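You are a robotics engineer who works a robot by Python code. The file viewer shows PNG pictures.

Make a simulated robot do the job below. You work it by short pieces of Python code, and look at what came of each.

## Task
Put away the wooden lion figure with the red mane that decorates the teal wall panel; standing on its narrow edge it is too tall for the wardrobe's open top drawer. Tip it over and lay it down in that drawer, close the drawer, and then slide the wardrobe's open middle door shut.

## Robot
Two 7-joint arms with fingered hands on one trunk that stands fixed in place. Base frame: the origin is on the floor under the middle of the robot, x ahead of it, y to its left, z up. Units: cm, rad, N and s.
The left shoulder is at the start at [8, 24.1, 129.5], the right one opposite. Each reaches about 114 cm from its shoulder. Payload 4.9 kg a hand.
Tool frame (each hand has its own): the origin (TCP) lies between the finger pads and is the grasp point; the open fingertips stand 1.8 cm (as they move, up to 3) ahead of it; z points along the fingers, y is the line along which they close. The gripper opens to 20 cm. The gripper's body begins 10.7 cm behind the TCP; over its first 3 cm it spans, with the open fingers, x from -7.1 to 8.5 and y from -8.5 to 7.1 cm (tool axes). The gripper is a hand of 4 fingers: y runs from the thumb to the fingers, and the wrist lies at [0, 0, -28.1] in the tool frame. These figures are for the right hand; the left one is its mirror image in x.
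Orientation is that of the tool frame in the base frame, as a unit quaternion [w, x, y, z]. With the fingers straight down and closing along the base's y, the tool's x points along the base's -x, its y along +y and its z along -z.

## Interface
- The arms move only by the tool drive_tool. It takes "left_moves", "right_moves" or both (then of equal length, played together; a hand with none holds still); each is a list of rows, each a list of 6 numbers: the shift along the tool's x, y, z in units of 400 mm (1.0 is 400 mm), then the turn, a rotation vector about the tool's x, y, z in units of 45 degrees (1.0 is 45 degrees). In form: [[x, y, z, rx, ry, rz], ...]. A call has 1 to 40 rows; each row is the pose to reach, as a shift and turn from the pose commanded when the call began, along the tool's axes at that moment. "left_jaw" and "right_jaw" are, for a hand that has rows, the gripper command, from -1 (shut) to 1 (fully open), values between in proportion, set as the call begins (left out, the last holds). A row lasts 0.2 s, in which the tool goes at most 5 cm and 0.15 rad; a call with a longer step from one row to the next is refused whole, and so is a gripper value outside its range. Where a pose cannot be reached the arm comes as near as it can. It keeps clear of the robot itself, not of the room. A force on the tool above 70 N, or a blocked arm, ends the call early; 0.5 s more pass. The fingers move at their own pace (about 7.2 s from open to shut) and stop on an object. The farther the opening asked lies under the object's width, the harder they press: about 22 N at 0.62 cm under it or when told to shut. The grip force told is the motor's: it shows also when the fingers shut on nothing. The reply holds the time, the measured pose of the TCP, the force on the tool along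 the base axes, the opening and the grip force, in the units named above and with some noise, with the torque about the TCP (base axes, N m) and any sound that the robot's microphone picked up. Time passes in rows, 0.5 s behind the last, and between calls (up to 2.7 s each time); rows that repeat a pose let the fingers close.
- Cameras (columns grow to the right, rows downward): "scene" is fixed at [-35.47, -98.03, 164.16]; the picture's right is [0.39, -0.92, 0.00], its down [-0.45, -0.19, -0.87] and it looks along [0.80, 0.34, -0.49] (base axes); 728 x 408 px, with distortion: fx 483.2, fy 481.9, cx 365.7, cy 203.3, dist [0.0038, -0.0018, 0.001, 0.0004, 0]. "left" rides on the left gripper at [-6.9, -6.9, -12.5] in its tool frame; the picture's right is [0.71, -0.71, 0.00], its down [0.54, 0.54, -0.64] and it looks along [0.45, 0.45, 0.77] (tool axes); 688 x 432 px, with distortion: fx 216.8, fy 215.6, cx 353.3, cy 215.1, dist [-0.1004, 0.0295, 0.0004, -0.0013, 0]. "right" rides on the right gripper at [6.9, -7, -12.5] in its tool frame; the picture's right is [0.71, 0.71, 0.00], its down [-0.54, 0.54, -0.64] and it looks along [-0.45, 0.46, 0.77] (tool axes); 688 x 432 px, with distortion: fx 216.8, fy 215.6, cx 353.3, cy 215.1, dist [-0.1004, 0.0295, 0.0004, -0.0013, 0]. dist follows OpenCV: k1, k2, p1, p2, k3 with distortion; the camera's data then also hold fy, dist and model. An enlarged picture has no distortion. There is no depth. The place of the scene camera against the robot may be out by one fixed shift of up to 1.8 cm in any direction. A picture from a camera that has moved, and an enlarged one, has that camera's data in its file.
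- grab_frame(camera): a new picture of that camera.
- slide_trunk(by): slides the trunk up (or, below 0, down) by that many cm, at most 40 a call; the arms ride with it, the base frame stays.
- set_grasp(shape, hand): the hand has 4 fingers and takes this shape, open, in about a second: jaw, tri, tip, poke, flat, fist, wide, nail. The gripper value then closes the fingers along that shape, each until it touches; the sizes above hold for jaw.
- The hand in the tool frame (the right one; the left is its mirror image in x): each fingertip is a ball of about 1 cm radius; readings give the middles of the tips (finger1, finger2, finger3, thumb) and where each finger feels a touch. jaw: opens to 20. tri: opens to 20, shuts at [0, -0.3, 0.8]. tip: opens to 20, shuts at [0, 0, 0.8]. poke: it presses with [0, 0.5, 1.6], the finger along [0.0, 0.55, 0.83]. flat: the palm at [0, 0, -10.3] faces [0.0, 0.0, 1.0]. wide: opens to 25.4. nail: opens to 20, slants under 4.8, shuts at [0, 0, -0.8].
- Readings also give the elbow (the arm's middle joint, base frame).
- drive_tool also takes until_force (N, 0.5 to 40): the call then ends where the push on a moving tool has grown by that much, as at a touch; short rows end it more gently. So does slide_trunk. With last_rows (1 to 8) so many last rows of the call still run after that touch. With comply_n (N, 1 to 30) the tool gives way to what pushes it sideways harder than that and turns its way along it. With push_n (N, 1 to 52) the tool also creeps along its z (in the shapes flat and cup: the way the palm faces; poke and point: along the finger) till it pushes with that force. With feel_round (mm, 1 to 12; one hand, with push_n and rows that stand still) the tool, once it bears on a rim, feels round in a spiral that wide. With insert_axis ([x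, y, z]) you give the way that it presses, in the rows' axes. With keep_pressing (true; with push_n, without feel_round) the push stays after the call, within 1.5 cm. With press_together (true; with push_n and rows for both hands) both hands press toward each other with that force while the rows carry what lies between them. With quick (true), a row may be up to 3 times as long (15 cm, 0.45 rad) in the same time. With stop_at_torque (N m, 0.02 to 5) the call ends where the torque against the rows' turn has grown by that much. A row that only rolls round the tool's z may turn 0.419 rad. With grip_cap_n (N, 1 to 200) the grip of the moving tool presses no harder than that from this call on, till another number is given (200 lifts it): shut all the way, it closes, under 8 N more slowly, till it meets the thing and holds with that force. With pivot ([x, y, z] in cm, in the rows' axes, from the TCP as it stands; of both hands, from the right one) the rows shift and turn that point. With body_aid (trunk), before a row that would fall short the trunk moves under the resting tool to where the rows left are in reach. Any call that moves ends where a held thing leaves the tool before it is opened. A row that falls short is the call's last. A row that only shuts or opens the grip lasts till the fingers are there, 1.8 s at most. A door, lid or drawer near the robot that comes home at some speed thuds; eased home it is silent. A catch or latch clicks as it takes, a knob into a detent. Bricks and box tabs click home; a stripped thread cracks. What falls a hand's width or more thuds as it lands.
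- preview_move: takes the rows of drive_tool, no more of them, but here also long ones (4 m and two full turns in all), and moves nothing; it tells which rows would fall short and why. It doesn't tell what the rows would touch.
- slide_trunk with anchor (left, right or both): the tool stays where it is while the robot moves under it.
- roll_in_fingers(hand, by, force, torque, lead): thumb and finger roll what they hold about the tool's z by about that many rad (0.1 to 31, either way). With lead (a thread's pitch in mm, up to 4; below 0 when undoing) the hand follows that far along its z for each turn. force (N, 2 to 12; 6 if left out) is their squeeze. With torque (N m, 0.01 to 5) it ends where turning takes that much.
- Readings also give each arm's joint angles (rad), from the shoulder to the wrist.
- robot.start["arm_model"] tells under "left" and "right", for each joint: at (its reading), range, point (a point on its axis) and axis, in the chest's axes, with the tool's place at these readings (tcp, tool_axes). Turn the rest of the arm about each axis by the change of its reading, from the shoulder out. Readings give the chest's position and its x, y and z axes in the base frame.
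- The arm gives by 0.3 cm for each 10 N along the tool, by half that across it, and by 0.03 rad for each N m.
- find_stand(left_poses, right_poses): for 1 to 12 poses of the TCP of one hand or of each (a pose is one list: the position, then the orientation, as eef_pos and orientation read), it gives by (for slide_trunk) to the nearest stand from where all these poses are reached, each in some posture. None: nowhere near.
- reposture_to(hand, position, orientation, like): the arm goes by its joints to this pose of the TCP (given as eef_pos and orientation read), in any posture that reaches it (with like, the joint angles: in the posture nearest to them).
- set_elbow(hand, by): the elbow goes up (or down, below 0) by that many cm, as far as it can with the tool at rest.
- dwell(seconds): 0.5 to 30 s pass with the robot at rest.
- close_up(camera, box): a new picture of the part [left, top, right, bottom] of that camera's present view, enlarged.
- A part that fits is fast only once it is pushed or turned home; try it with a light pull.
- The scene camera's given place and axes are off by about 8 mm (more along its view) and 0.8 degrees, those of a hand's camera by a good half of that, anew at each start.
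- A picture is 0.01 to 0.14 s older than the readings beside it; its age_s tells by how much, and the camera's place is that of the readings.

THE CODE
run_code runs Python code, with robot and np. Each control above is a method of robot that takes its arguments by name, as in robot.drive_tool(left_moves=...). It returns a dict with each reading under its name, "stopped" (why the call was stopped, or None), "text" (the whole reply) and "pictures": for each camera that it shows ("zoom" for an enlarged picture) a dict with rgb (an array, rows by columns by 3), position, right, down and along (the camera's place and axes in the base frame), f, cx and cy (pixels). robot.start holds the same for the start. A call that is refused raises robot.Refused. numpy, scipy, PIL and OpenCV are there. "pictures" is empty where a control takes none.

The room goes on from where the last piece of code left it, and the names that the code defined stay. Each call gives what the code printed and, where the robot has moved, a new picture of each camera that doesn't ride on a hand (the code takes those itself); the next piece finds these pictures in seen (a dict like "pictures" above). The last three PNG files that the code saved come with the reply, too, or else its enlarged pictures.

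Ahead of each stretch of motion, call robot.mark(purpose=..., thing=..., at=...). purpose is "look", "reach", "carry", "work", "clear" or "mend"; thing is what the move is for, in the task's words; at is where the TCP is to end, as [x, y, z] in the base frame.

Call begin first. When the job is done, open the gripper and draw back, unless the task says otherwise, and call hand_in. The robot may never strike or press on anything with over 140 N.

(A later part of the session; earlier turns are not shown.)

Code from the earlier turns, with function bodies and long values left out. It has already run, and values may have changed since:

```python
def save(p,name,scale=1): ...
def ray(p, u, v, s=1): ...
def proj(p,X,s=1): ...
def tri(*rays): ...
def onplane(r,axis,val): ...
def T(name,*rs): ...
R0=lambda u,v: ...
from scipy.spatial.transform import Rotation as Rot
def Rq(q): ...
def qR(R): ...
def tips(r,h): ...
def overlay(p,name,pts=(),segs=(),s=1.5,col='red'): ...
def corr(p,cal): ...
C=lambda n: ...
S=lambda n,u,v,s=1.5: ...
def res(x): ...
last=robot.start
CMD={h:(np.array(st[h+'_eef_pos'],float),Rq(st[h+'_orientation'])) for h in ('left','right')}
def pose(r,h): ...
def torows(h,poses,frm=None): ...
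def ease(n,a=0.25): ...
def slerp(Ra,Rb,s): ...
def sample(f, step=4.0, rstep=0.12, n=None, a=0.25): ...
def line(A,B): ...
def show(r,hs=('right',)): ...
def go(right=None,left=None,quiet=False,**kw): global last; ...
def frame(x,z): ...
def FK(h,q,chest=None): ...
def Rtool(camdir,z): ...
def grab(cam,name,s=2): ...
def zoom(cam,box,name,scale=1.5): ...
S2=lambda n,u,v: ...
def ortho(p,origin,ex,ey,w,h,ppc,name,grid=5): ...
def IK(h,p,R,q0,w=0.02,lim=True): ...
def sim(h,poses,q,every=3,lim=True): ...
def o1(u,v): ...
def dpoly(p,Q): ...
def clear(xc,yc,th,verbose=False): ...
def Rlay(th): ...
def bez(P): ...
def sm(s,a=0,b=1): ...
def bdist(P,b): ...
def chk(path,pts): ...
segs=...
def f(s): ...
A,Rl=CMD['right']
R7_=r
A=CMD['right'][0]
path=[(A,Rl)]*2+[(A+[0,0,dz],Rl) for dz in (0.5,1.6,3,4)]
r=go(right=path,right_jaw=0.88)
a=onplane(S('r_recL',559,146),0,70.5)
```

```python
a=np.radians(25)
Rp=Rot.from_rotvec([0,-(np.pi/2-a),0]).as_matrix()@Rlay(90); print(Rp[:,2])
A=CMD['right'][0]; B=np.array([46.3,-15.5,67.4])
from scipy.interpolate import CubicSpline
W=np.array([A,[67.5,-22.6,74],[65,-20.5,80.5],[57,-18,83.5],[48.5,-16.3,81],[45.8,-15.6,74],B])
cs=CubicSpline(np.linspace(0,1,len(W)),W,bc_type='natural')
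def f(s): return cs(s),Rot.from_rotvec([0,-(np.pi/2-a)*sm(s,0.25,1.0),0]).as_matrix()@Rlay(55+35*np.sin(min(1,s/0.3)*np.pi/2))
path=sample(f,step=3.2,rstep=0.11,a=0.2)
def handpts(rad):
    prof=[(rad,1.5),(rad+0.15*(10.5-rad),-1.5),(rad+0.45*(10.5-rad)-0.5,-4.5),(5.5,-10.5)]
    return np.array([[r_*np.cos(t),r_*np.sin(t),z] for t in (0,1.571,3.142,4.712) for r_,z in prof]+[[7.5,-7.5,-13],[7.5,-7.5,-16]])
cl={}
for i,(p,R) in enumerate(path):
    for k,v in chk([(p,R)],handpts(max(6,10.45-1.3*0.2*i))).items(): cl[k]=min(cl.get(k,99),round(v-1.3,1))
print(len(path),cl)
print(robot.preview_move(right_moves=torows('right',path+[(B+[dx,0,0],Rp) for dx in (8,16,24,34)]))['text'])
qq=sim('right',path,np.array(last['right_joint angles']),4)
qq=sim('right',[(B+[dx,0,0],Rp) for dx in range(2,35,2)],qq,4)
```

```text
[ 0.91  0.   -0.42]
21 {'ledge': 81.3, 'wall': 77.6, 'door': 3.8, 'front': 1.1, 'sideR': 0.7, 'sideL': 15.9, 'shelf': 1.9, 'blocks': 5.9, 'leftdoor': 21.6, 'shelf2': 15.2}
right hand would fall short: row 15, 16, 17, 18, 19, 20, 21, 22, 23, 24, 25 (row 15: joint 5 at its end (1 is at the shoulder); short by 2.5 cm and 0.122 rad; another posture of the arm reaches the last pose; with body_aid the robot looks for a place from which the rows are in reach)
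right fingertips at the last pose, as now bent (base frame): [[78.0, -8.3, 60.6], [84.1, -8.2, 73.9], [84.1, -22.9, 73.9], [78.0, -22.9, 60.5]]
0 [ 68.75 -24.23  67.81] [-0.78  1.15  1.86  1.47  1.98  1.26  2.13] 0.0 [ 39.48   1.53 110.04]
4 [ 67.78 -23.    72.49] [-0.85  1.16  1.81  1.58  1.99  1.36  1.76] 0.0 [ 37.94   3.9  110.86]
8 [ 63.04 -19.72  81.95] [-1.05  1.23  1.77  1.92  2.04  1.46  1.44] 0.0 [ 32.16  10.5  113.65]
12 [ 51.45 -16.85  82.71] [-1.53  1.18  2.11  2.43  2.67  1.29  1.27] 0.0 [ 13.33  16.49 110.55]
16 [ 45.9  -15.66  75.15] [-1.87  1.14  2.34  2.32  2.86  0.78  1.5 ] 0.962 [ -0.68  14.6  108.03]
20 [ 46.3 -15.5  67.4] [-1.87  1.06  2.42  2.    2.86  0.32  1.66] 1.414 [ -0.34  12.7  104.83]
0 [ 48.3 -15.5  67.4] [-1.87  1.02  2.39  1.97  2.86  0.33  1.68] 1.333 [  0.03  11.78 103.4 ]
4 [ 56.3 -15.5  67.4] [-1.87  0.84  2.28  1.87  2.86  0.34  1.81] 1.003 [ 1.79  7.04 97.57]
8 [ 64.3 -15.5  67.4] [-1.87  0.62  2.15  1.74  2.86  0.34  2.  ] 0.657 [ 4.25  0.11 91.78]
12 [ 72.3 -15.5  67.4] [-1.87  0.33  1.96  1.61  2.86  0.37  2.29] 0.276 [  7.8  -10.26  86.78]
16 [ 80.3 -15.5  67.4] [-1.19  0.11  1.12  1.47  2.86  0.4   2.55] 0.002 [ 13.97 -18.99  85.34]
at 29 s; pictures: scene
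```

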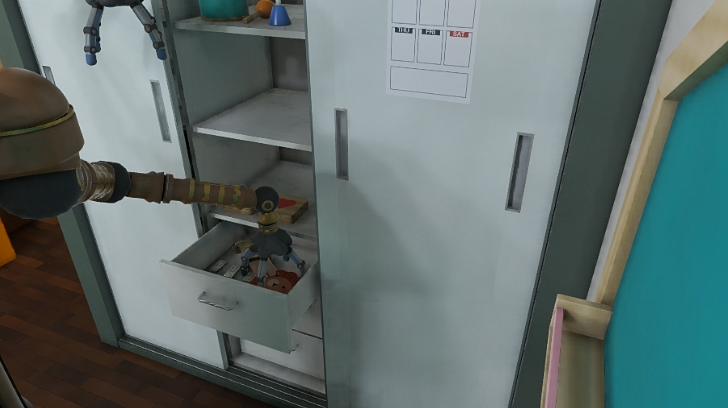

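```python
def Rpoke(fdir,ydir):
    # finger along fdir, tool y roughly along ydir
    f_=np.array(fdir,float); f_/=np.linalg.norm(f_); y=np.array(ydir,float); y-=f_*(y@f_); y/=np.linalg.norm(y)
    b=np.arctan2(.55,.83); z=f_*np.cos(b)-y*np.sin(b); yy=f_*np.sin(b)+y*np.cos(b)
    return np.array([np.cross(yy,z),yy,z]).T
pk=np.array([0,0.5,1.6])
qr=np.array(last['right_joint angles']); ql=np.array(last['left_joint angles'])
up=(np.array([66,-23,82.]),Rlay(70))
for rec,y0 in (('L',-48.7),('R',-93.4)):
    for nm,yd in (('up',[0,0,1]),('diag',[0,1,1]),('left',[0,1,0])):
        Rk=Rpoke([1,0.1,0],yd); P=np.array([71.6,y0,113])-Rk@pk
        w=[up,(np.array([55,-35,95.]),slerp(up[1],Rk,.3)),(P-[6,0,0],Rk),(P,Rk)]+[(P+[0,d,0],Rk) for d in (13,26,39,53)]
        print(rec,nm,robot.preview_move(right_moves=torows('right',w))['text'].split('right fingertips')[0][:150].strip())
        q=qr; pr=CMD['right']
        for i,x in enumerate(w):
            q=sim('right',sample(line(pr,x),n=5),q,0); pr=x
            if i in(3,7): print('    ',q,FK('right',q)[2][3])
print('LEFT')
CMD['left']=(pose(last,'left')[0],CMD['left'][1])
for roll in (-45,45):
    Rd=Rot.from_rotvec([0,-(np.pi/2-a),0]).as_matrix()@Rot.from_rotvec([0,0,np.radians(roll)]).as_matrix()@frame([-1,0,0],[0,0,-1])
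    w=[(B,Rd),(B+[34,0,0],Rd)]
    print(roll,Rd@[-6.9,-6.9,0],robot.preview_move(left_moves=torows('left',w))['text'][:200])
    q=ql; pr=CMD['left']
    for x in w:
        q=sim('left',sample(line(pr,x),n=12),q,4); pr=x
```

```text
L up right hand would fall short: row 7, 8 (row 7: the arm would meet the other arm; short by 2.8 cm and 0.0 rad; another posture of the arm reaches the la
     [-0.4   1.68  1.65  2.17  2.47  1.74  1.3 ] [ 50.55 -10.2  134.08]
     [-1.6   1.79  1.72  2.2   2.42  0.7   1.92] [ 10.72  20.1  138.5 ]
L diag right hand would fall short: row 5, 6, 7, 8 (row 5: the arm would meet the other arm; short by 11.2 cm and 0.0 rad; another posture of the arm reaches
     [-0.67  1.67  1.77  2.34  2.85  1.27  0.59] [ 45.54   0.55 133.18]
     [-1.66  1.85  1.9   2.02  2.81 -0.05  0.93] [  7.97  19.74 140.46]
L left right hand would fall short: row 6, 7, 8 (row 6: joint 1 at its end (1 is at the shoulder); short by 12.1 cm and 0.0 rad; another posture of the arm r
     [-1.64 -0.28  1.81  2.31  2.77  0.93  2.08] [ 12.94 -36.77  86.87]
     [-1.58  0.61  1.    1.86  1.43  0.95  2.43] [11.1   3.45 94.04]
R up every row is in reach
     [0.68 1.63 1.73 0.85 2.4  1.56 1.48] [ 40.26 -55.   131.64]
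     [-0.6   1.76  1.69  2.29  2.46  1.61  1.28] [ 46.59  -2.32 137.62]
R diag every row is in reach
     [0.36 1.45 1.54 1.38 2.85 1.41 0.77] [ 48.16 -43.28 124.54]
     [-0.92  1.51  1.69  2.41  2.85  1.18  0.84] [ 38.31   9.12 126.1 ]
R left right hand would fall short: row 3, 5, 6, 7, 8 (row 3: joint 5 at its end (1 is at the shoulder); short by 28.0 cm and 0.541 rad; another posture of t
     [ 0.57  1.9   2.49  1.47  2.86  1.27 -0.85] [ 43.14 -49.39 140.93]
     [-0.    2.16  2.57  2.37  2.86  1.73 -1.13] [ 47.02 -25.86 151.71]
LEFT
-45 [-0.   -9.76 -0.  ] left hand would fall short: row 1, 2 (row 1: the arm would meet the other arm; short by 54.0 cm and 0.96 rad; the last pose is in reach with the trunk moved by -10.0 cm; with body_aid the robot looks 
0 [ 58.16   5.05 136.6 ] [ 0.53  2.01 -1.17  1.68 -1.1   1.89 -0.28] 0.0 [ 44.17  41.21 150.09]
4 [ 53.63  -2.81 110.14] [ 0.32  1.86 -1.59  2.23 -1.74  1.63  0.05] 0.0 [ 49.93  34.08 142.29]
8 [ 48.67 -11.4   81.2 ] [-0.25  1.47 -2.3   2.03 -2.52  1.8   0.38] 0.0 [ 50.12  10.51 122.35]
11 [ 46.3 -15.5  67.4] [-0.52  1.2  -2.48  1.62 -2.69  1.8   0.39] 0.0 [ 41.93   1.9  110.48]
0 [ 47.19 -15.5   67.4 ] [-0.51  1.21 -2.48  1.61 -2.69  1.79  0.39] 0.0 [ 42.22   2.12 110.75]
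4 [ 59.85 -15.5   67.4 ] [-0.42  1.29 -2.54  1.47 -2.73  1.55  0.31] 0.0 [ 45.29   5.   113.65]
8 [ 73.7 -15.5  67.4] [-0.37  1.3  -2.57  1.2  -2.74  1.26  0.2 ] 0.0 [ 46.42   6.91 114.13]
11 [ 80.3 -15.5  67.4] [-0.37  1.27 -2.56  1.   -2.73  1.1   0.13] 0.0 [ 46.     7.1  112.91]
45 [4.12 0.   8.84] left hand would fall short: row 1, 2 (row 1: the arm would meet the other arm; short by 54.3 cm and 0.977 rad; the last pose is in reach with the trunk moved by -10.0 cm; with body_aid the robot looks
0 [ 58.16   5.05 136.6 ] [ 0.54  2.01 -1.16  1.68 -1.09  1.87 -0.25] 0.0 [ 44.01  41.73 149.95]
4 [ 53.63  -2.81 110.14] [ 0.48  1.78 -1.52  2.33 -1.85  1.48  0.6 ] 0.0 [ 48.62  40.98 138.98]
8 [ 48.67 -11.4   81.2 ] [-0.03  1.3  -2.22  2.11 -2.86  1.83  1.42] 0.0 [ 50.34  19.86 115.21]
11 [ 46.3 -15.5  67.4] [-0.4   1.11 -2.38  1.62 -2.86  1.86  1.82] 0.0 [ 42.51   6.46 107.02]
0 [ 47.19 -15.5   67.4 ] [-0.4   1.12 -2.38  1.61 -2.86  1.84  1.81] 0.0 [ 42.81   6.64 107.33]
4 [ 59.85 -15.5   67.4 ] [-0.32  1.21 -2.43  1.47 -2.86  1.59  1.75] 0.0 [ 45.8    8.93 110.8 ]
8 [ 73.7 -15.5  67.4] [-0.29  1.24 -2.43  1.2  -2.86  1.29  1.66] 0.0 [ 46.77  10.04 111.92]
11 [ 80.3 -15.5  67.4] [-0.3   1.22 -2.43  1.   -2.84  1.13  1.61] 0.0 [ 46.24   9.58 111.17]
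at 29 s; pictures: scene
```

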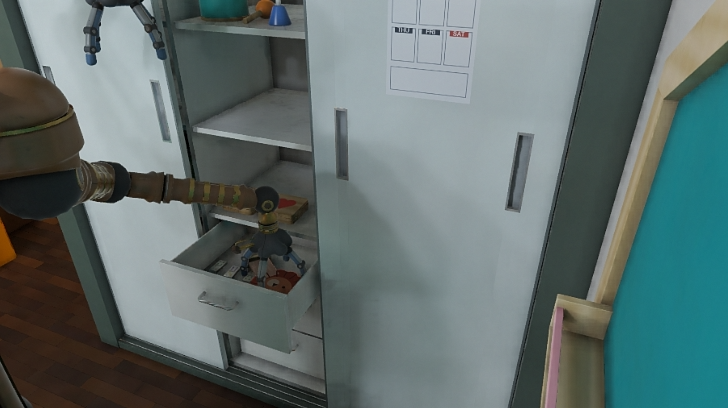

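```python
Rk=Rpoke([1,0.0,0],[0,0,1])
A=CMD['right'][0]; Pk=np.array([58.5,-93.4,115.5])
W=np.array([A,[67.6,-23,74],[65.5,-24,81],[58,-34,91],[54,-55,103],[55,-80,112.5],Pk])
u=np.r_[0,np.cumsum(np.linalg.norm(np.diff(W,axis=0),axis=1))]; u/=u[-1]
csr=CubicSpline(u,W,bc_type='natural')
def fr(s): return csr(s),slerp(Rlay(55+12*np.sin(min(1,s/0.06)*np.pi/2)),Rk,sm(s,0.2,0.95))
pr_=sample(fr,n=34,a=0.22)
Rd=Rot.from_rotvec([0,-(np.pi/2-a),0]).as_matrix()@Rot.from_rotvec([0,0,np.radians(-45)]).as_matrix()@frame([-1,0,0],[0,0,-1])
AL=CMD['left']; bl=bez([AL[0],[54,2,115],[44.5,-14,85],B])
pl_=sample(lambda s:(bl(s),slerp(AL[1],Rd,sm(s,0,0.95))),n=25)
pr_=pr_+[pr_[-1]]*6; pl_=[AL]*15+pl_
def maxstep(P): return max(np.linalg.norm(b[0]-a_[0]) for a_,b in zip(P,P[1:])),max(Rot.from_matrix(a_[1].T@b[1]).magnitude() for a_,b in zip(P,P[1:]))
print(maxstep(pr_),maxstep(pl_))
cl={}
for i,(p,R) in enumerate(pr_):
    for k,v in chk([(p,R)],handpts(max(6,10.45-1.3*0.2*i))).items(): cl[k]=min(cl.get(k,99),round(v-1.3,1))
print(cl); print(chk(pl_[10:],handpts(6)*[-1,1,1]))
print(robot.preview_move(right_moves=torows('right',pr_),left_moves=torows('left',pl_))['text'])
ex=[(B+[dx,0,0],Rd) for dx in (8,16,24,34)]
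print(robot.preview_move(right_moves=torows('right',pr_[1::2]+[pr_[-1]]*4),left_moves=torows('left',pl_[1::2]+ex))['text'])
qq=sim('right',pr_[:34],qr,4)
```

```text
(np.float64(3.4411627473521516), 0.07496468712598375) (np.float64(3.6898901779289317), 0.09539931347991079)
{'ledge': 15.6, 'wall': 11.2, 'door': 3.8, 'front': 1.1, 'sideR': 0.7, 'sideL': 17.7, 'shelf': 1.6, 'blocks': 5.5, 'leftdoor': 22.5, 'shelf2': 12.7}
{'ledge': 82.0, 'wall': 87.3, 'door': 28.9, 'front': 3.6, 'sideR': 17.7, 'sideL': 16.3, 'shelf': 30.3, 'blocks': 32.6, 'leftdoor': 7.8, 'shelf2': 20.7}
every row is in reach
left fingertips at the last pose, as now bent (base frame): [[50.1, -23.5, 74.3], [50.1, -7.9, 74.3], [43.5, -8.0, 60.2], [43.6, -23.5, 60.2]]
right fingertips at the last pose, as now bent (base frame): [[59.2, -83.2, 115.1], [64.9, -93.5, 123.9], [59.2, -103.9, 115.2], [53.5, -93.5, 106.5]]
every row is in reach
left fingertips at the last pose, as now bent (base frame): [[84.1, -23.5, 74.3], [84.1, -7.9, 74.2], [77.5, -7.9, 60.2], [77.6, -23.5, 60.2]]
right fingertips at the last pose, as now bent (base frame): [[59.2, -83.2, 115.1], [64.9, -93.5, 123.9], [59.2, -103.9, 115.2], [53.5, -93.5, 106.5]]
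0 [ 68.77 -24.24  67.75] [-0.78  1.15  1.87  1.46  1.98  1.26  2.14] 0.0 [ 39.51   1.5  110.05]
4 [ 67.73 -23.05  73.38] [-0.84  1.19  1.82  1.59  1.97  1.35  1.91] 0.0 [ 38.33   4.23 112.02]
8 [ 63.12 -26.46  85.03] [-0.88  1.3   1.73  1.88  1.88  1.51  1.73] 0.0 [ 38.45   6.67 116.99]
12 [ 57.   -36.23  92.42] [-0.76  1.35  1.66  2.13  1.9   1.61  1.42] 0.0 [ 42.52   3.05 119.49]
16 [ 54.44 -47.84  99.28] [-0.46  1.44  1.59  2.23  2.    1.74  1.14] 0.0 [ 49.53  -7.81 123.67]
20 [ 53.81 -60.15 105.41] [-0.12  1.56  1.59  2.16  2.12  1.86  1.02] 0.0 [ 52.89 -22.75 129.03]
24 [ 54.07 -72.96 110.39] [0.19 1.66 1.66 1.93 2.24 1.91 1.05] 0.0 [ 50.93 -36.46 133.33]
28 [ 56.29 -85.67 113.88] [0.45 1.71 1.72 1.57 2.33 1.83 1.2 ] 0.0 [ 46.21 -46.78 135.07]
32 [ 58.4  -93.07 115.43] [0.6  1.7  1.74 1.26 2.34 1.73 1.32] 0.0 [ 42.23 -52.41 134.87]
33 [ 58.5 -93.4 115.5] [0.61 1.7  1.74 1.25 2.34 1.73 1.33] 0.0 [ 42.01 -52.68 134.84]
at 29 s; pictures: scene
```

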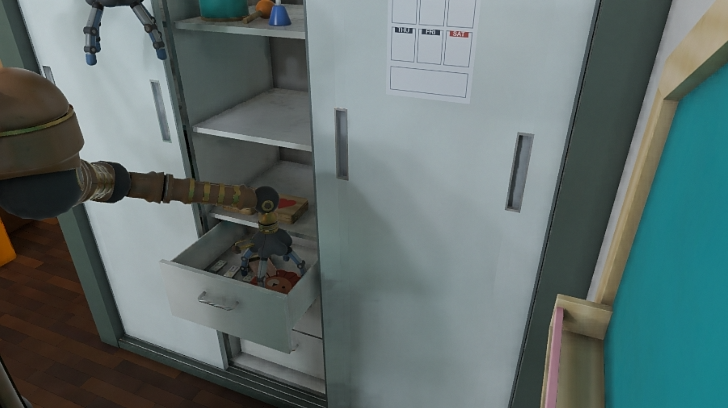

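```python
pr1=sample(fr,n=30,a=0.25); pl1=sample(lambda s:(bl(s),slerp(AL[1],Rd,sm(s,0,0.95))),n=22)
print(maxstep(pr1),maxstep(pl1))
pv=robot.preview_move(right_moves=torows('right',pr1))['text']; print(pv)
if pv.startswith('every'):
    robot.mark(purpose='reach',thing="wardrobe's middle door",at=Pk.tolist())
    r=go(right=pr1,right_jaw=0.0); R9_=r
    p=zoom('scene',[150,190,340,350],'s9',2)
    grab('left','l9'); zoom('left',[260,0,470,110],'l9z',2)
    grab('right','r9')
    print(robot.preview_move(left_moves=torows('left',pl1+ex))['text'])
```

```text
(np.float64(4.003856570651787), 0.08702081488663876) (np.float64(4.193045445446036), 0.10835069674541893)
every row is in reach
right fingertips at the last pose, as now bent (base frame): [[59.2, -83.2, 115.1], [64.9, -93.5, 123.9], [59.2, -103.9, 115.2], [53.5, -93.5, 106.5]]
t 35.4 stopped None
  right_eef_pos [58.5, -93.65, 115.51]
  right_orientation [0.334, 0.625, 0.622, 0.335]
  right_force [-0.1, 0.9, 0.9]
  right_ft_torque [0.0, -0.02, 0.0]
  right_grip_width 10.05
  right_grip_force 0.2
  right_shape jaw
  right_fingertips [[5.96, 0.0, 0.78], [0.06, 5.95, 0.83], [-5.93, 0.04, 0.8], [0.07, -6.06, 0.81]]
  right_joint angles [0.635, 1.824, 1.904, 1.269, 2.169, 1.648, 1.243]
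  right_elbow [40.66, -53.4, 139.24]
  right joints allow a turn about the tool's z of [1.745, -4.538]
  trunk travel left (down, up) [-31.3, 52.7]
  chest position [0.52, -0.37, 129.54]
every row is in reach
left fingertips at the last pose, as now bent (base frame): [[84.1, -23.5, 74.3], [84.1, -7.9, 74.2], [77.5, -7.9, 60.2], [77.6, -23.5, 60.2]]
at 35 s; pictures: scene, l9.png, l9z.png, r9.png
```

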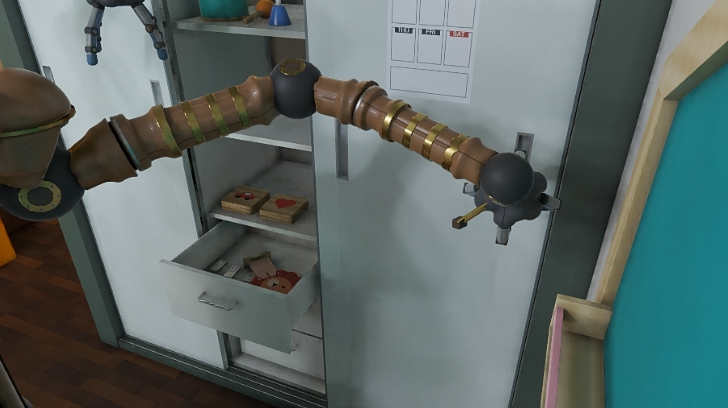

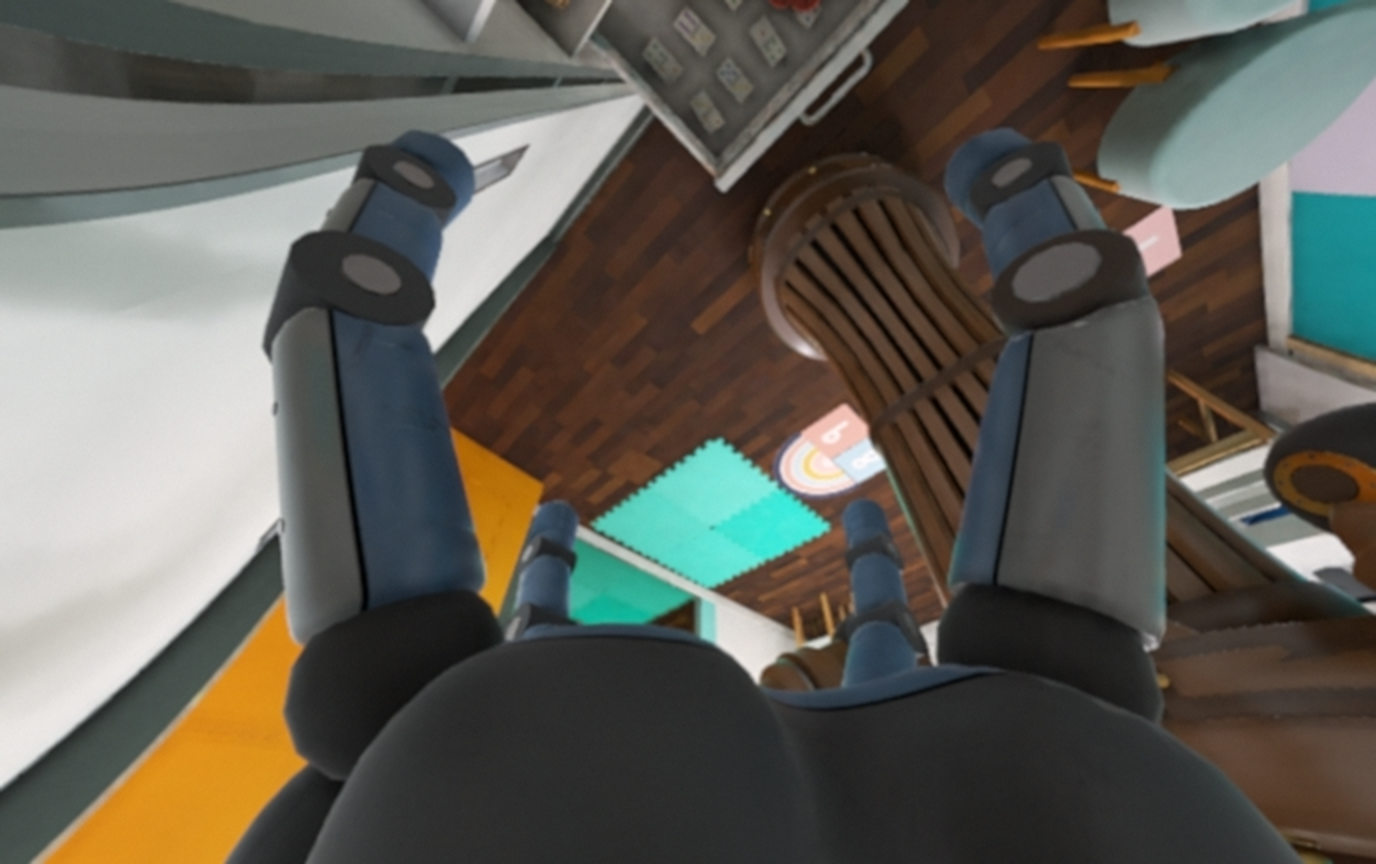

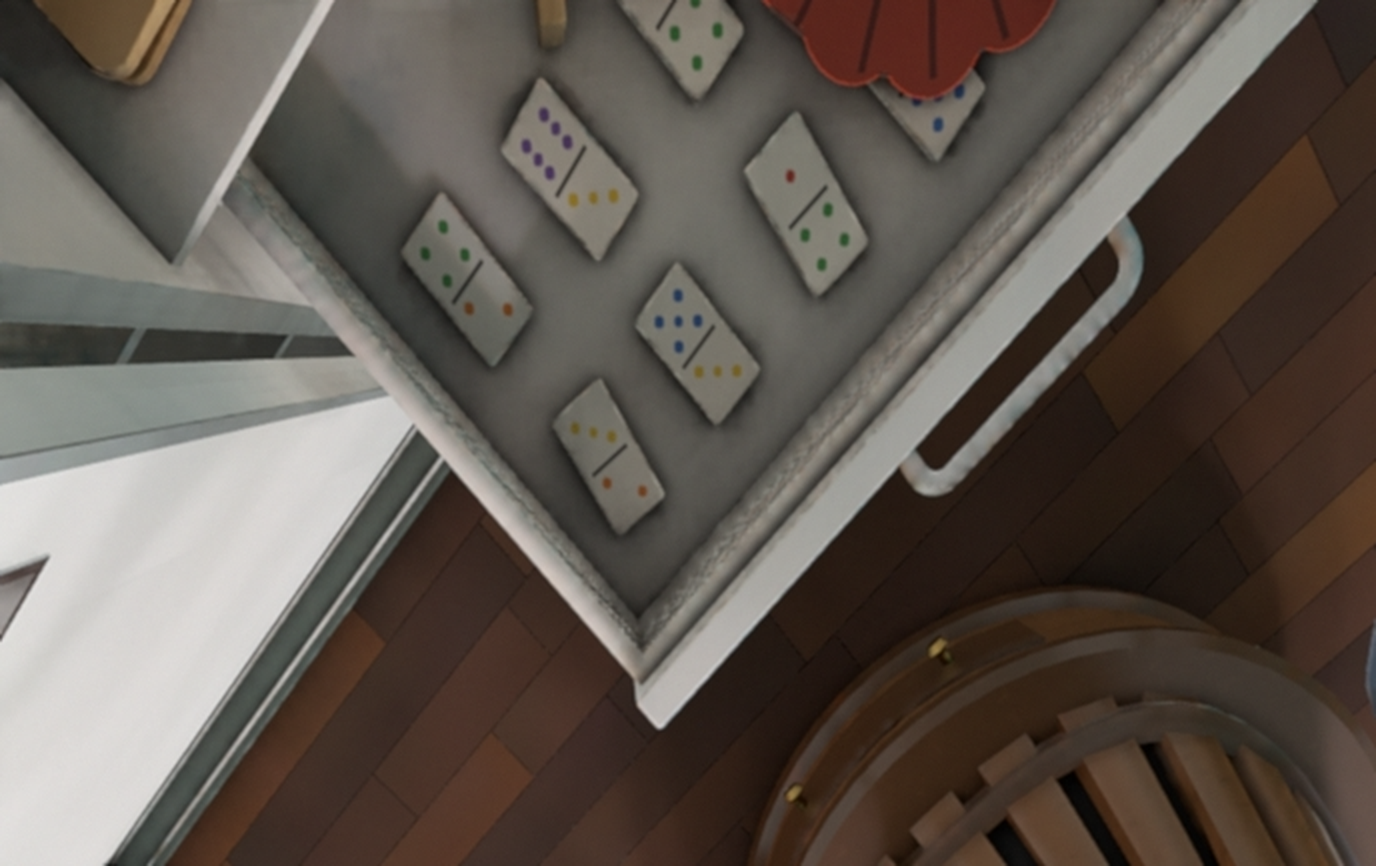

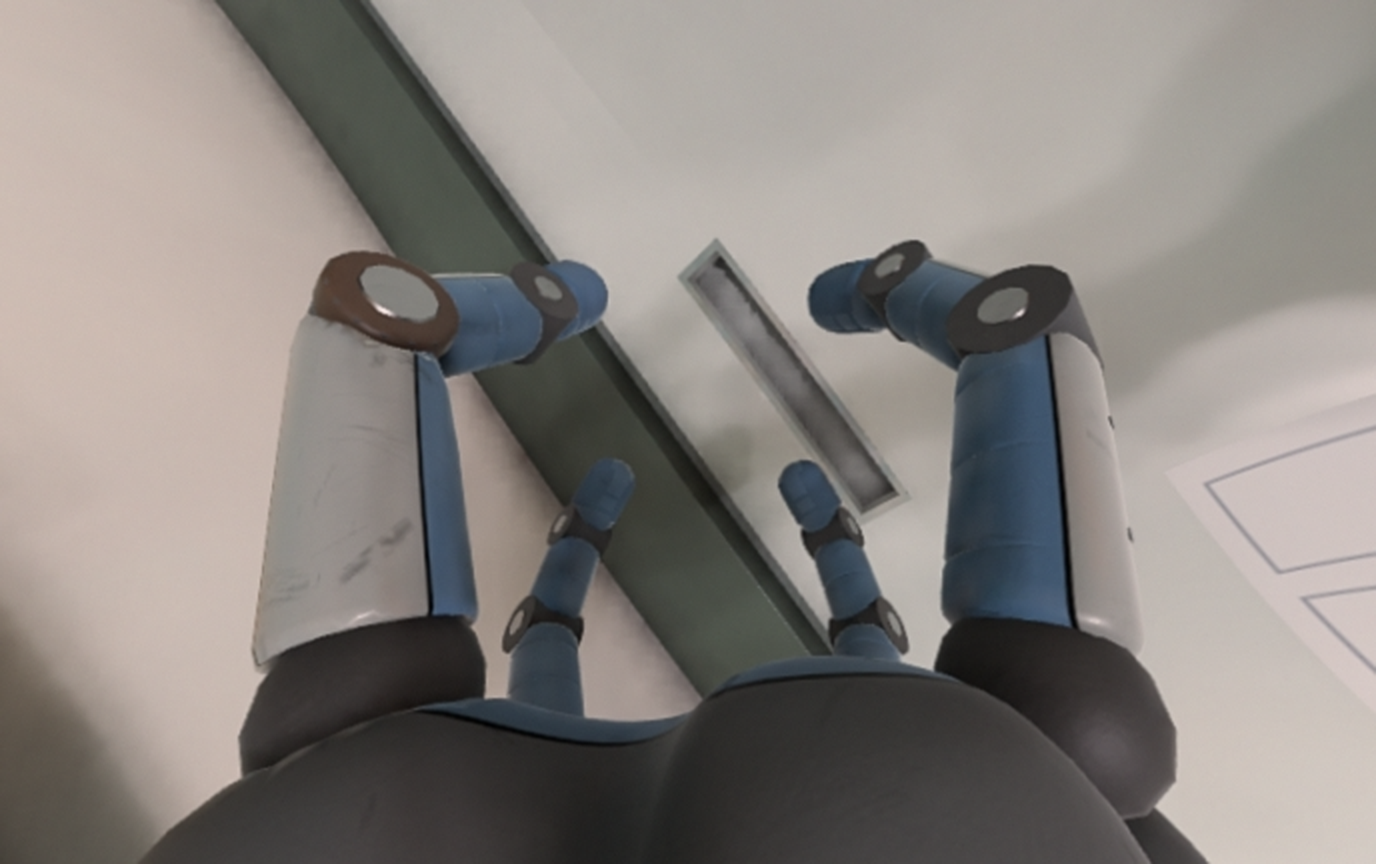

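```python
B=np.array([47.3,-15.3,66.0])
bl=bez([AL[0],[54,2,115],[44,-14,82],B])
pl1=sample(lambda s:(bl(s),slerp(AL[1],Rd,sm(s,0,0.95))),n=23)
pv=robot.preview_move(left_moves=torows('left',pl1+[(B+[dx,0,0],Rd) for dx in (8,16,24,34)]))['text']; print(pv)
if pv.startswith('every'):
    robot.mark(purpose='reach',thing="wardrobe's top drawer",at=B.tolist())
    r=go(left=pl1,left_jaw=0.0); R10_=r
    p=zoom('scene',[130,190,340,350],'s10',2)
    grab('left','l10')
    print(tips(r,'left'))
```

```text
every row is in reach
left fingertips at the last pose, as now bent (base frame): [[85.1, -23.3, 72.9], [85.1, -7.7, 72.8], [78.5, -7.7, 58.8], [78.6, -23.3, 58.8]]
t 40.8 stopped None
  left_eef_pos [47.25, -15.66, 66.11]
  left_orientation [0.494, 0.323, 0.781, 0.205]
  left_force [-0.1, -0.3, -0.3]
  left_ft_torque [-0.01, -0.02, 0.03]
  left_grip_width 9.99
  left_grip_force 0.0
  left_shape jaw
  left_fingertips [[-5.92, 0.02, 0.71], [0.01, 5.91, 0.84], [5.86, -0.06, 0.78], [-0.04, -6.02, 0.78]]
  left_joint angles [-0.574, 1.234, -2.539, 1.597, -2.621, 1.749, 0.464]
  left_elbow [41.12, -0.12, 111.41]
  left joints allow a turn about the tool's z of [3.491, -2.618]
  trunk travel left (down, up) [-31.3, 52.7]
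  chest position [0.49, -0.42, 129.52]
[[ 49.69 -19.83  69.6 ]
 [ 49.79 -11.47  69.52]
 [ 46.16 -11.56  61.99]
 [ 46.15 -19.95  61.95]]
at 41 s; pictures: scene, s10.png, l10.png
```

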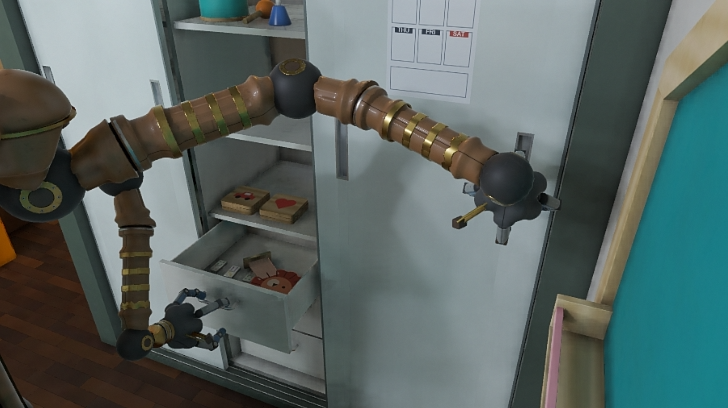

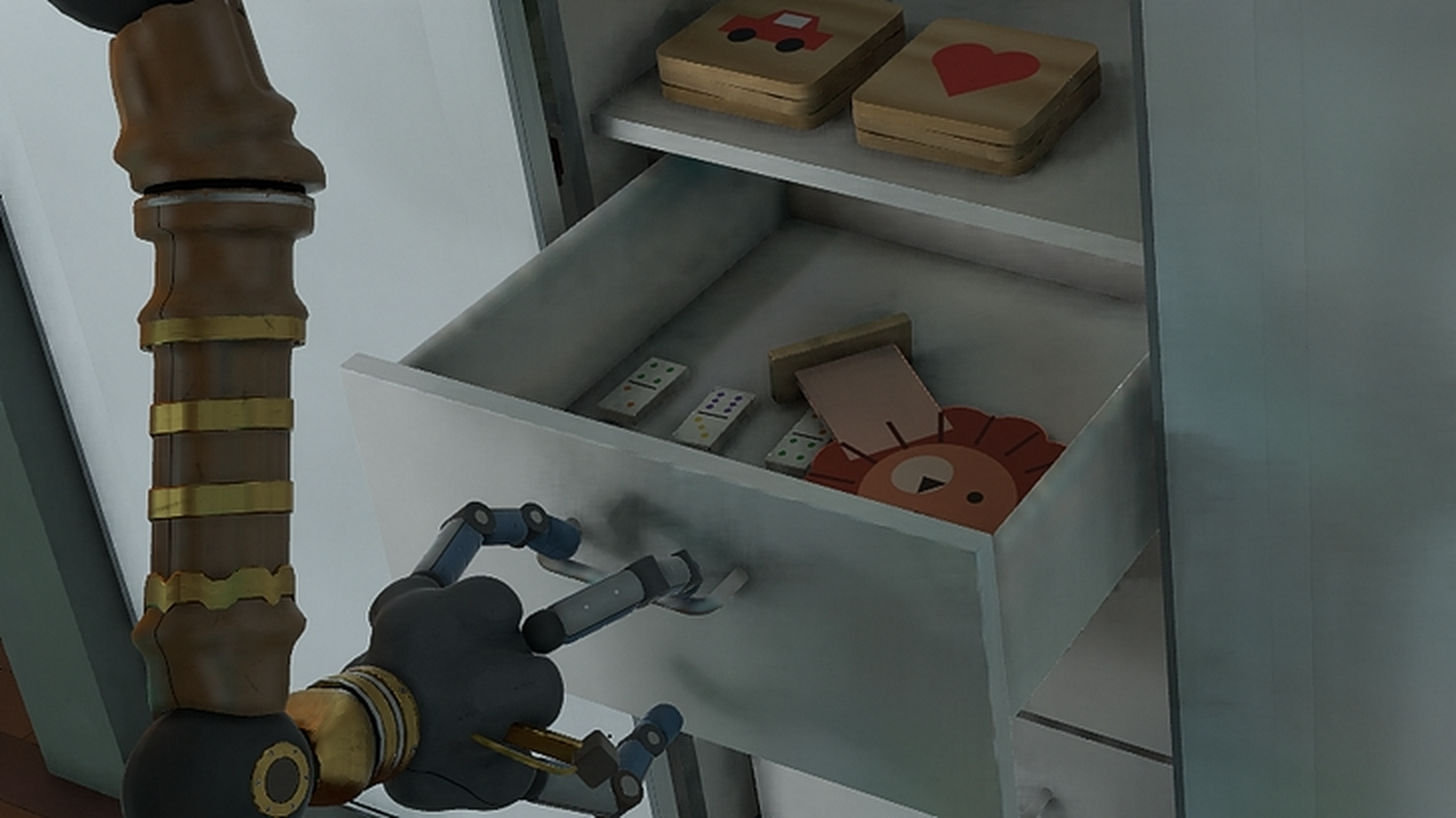

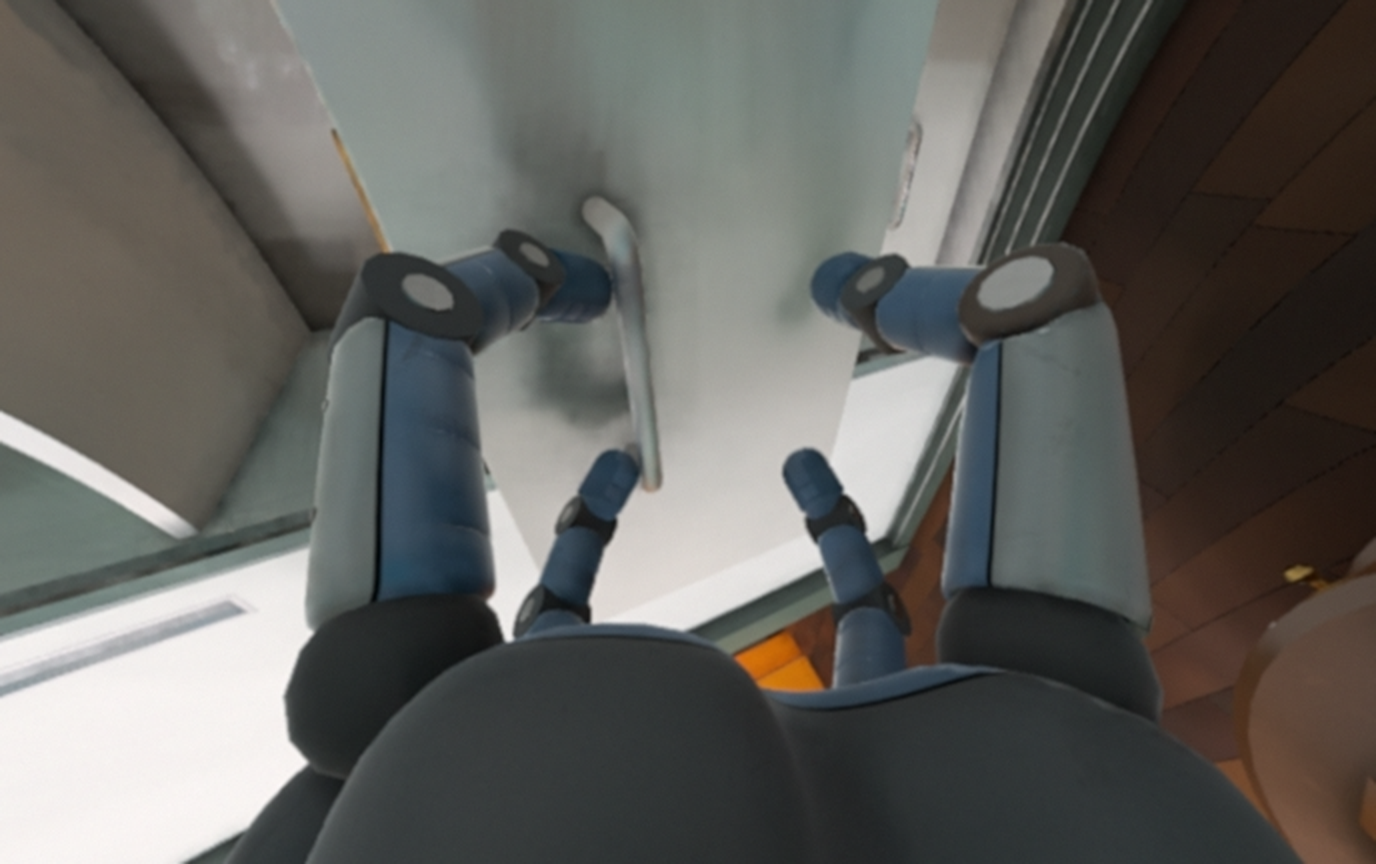

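```python
robot.mark(purpose='work',thing="wardrobe's top drawer",at=[80,-15.5,66.1])
E=(np.array([76.0,-15.1,66.0]),Rd)
path=sample(line(CMD['left'],E),n=22,a=0.45)
r=go(left=path); R11_=r
print(tips(r,'left'))
p=zoom('scene',[170,190,340,400],'s11',2)
grab('left','l11')
```

```text
t 45.5 stopped None
  left_eef_pos [75.85, -15.28, 66.04]
  left_orientation [0.495, 0.324, 0.779, 0.206]
  left_force [-3.0, -0.4, 0.3]
  left_ft_torque [0.04, -0.16, -0.01]
  left_grip_width 10.01
  left_grip_force 0.0
  left_shape jaw
  left_fingertips [[-5.95, 0.01, 0.77], [0.01, 5.96, 0.82], [5.86, -0.06, 0.78], [-0.04, -6.02, 0.78]]
  left_touch [[-6.06, 0.59, 1.87], [-0.62, 5.85, 2.01], None, None]
  left_joint angles [-0.361, 1.271, -2.564, 1.131, -2.758, 1.21, 0.19]
  left_elbow [46.29, 7.33, 113.13]
  left joints allow a turn about the tool's z of [3.142, -2.793]
  trunk travel left (down, up) [-31.3, 52.7]
  chest position [0.49, -0.48, 129.62]
[[ 78.33 -19.49  69.52]
 [ 78.38 -11.07  69.51]
 [ 74.78 -11.17  61.93]
 [ 74.76 -19.55  61.87]]
at 46 s; pictures: scene, s11.png, l11.png
```

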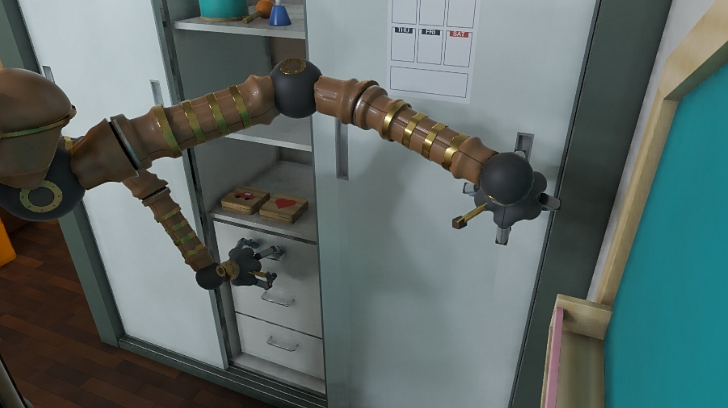

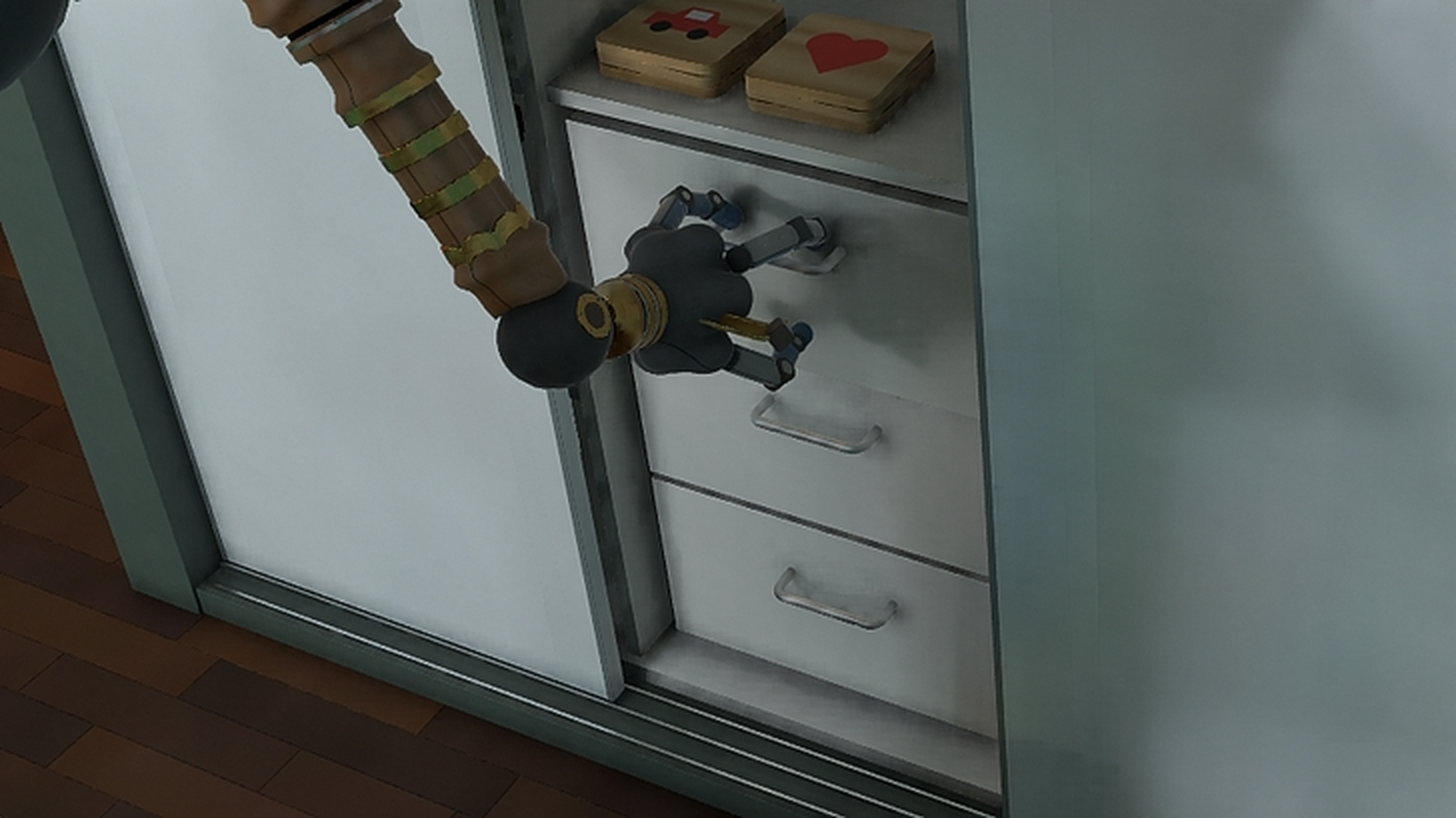

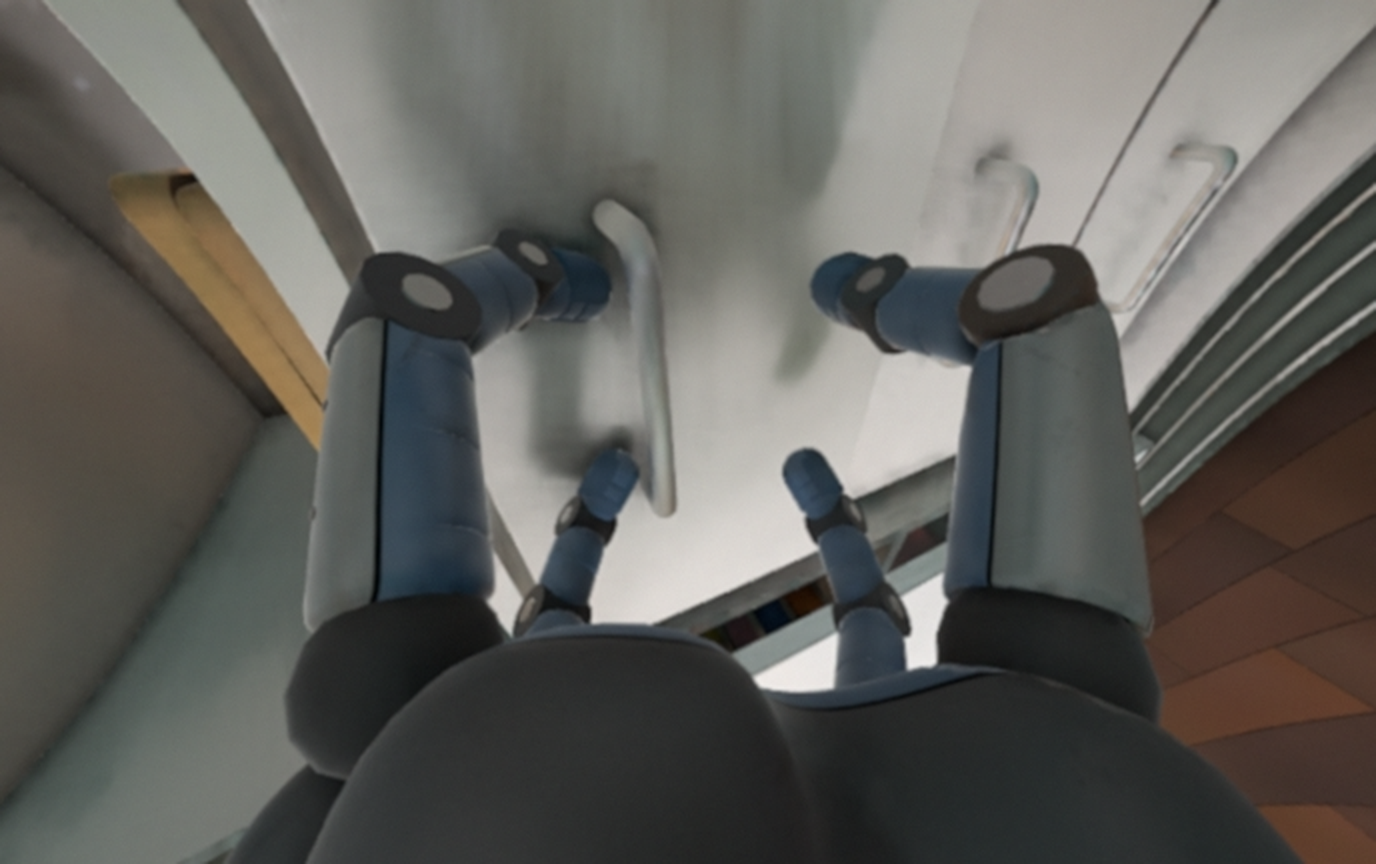

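```python
T('top handle',S2('s11',839,254),S2('l11',608,214)); T('2nd handle',S2('s11',876,431),S2('l11',984,167)); T('3rd handle',S2('s11',891,606),S2('l11',1178,153))
A=CMD['left'][0]
path=[(A+[dx,0,0],Rd) for dx in np.r_[np.arange(0.45,2.8,0.45),np.arange(3.0,6.1,0.3)]]
r=go(left=path,until_force=8); R12_=r
print(tips(r,'left'))
p=zoom('scene',[170,190,340,400],'s12',2)
grab('left','l12')
```

```text
top handle [ 79.48 -21.57  67.94] [0.13, 0.13]
2nd handle [ 82.29 -21.74  45.77] [0.05, 0.05]
3rd handle [ 82.49 -21.61  22.88] [0.05, 0.05]
t 48.3 stopped stopped in row 11 (left hand): the force on the tool changed by as much as was asked; the commanded pose now lies on the row's line, as far along as the tool got
  left_eef_pos [79.08, -15.38, 66.11]
  left_orientation [0.498, 0.321, 0.778, 0.209]
  left_force [-5.0, 0.4, 0.0]
  left_ft_torque [0.02, -0.19, 0.03]
  left_grip_width 10.01
  left_grip_force 0.1
  left_shape jaw
  left_fingertips [[-6.03, 0.09, 0.74], [0.01, 5.96, 0.82], [5.86, -0.06, 0.78], [-0.04, -6.02, 0.78]]
  left_touch [[-5.98, 0.6, 1.9], [-0.55, 5.95, 2.0], None, None]
  left_joint angles [-0.367, 1.253, -2.562, 1.028, -2.754, 1.136, 0.159]
  left_elbow [46.1, 7.15, 112.28]
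  left joints allow a turn about the tool's z of [3.142, -2.967]
  trunk travel left (down, up) [-31.4, 52.6]
  chest position [0.5, -0.46, 129.62]
  heard thud
  stopped in row 11 (left hand) the force on the tool changed by as much as was asked; the commanded pose now lies on the row's line, as far along as the tool got
[[ 81.58 -19.58  69.72]
 [ 81.56 -11.16  69.61]
 [ 78.03 -11.27  61.99]
 [ 78.05 -19.66  61.93]]
at 48 s; pictures: scene, s12.png, l12.png
```

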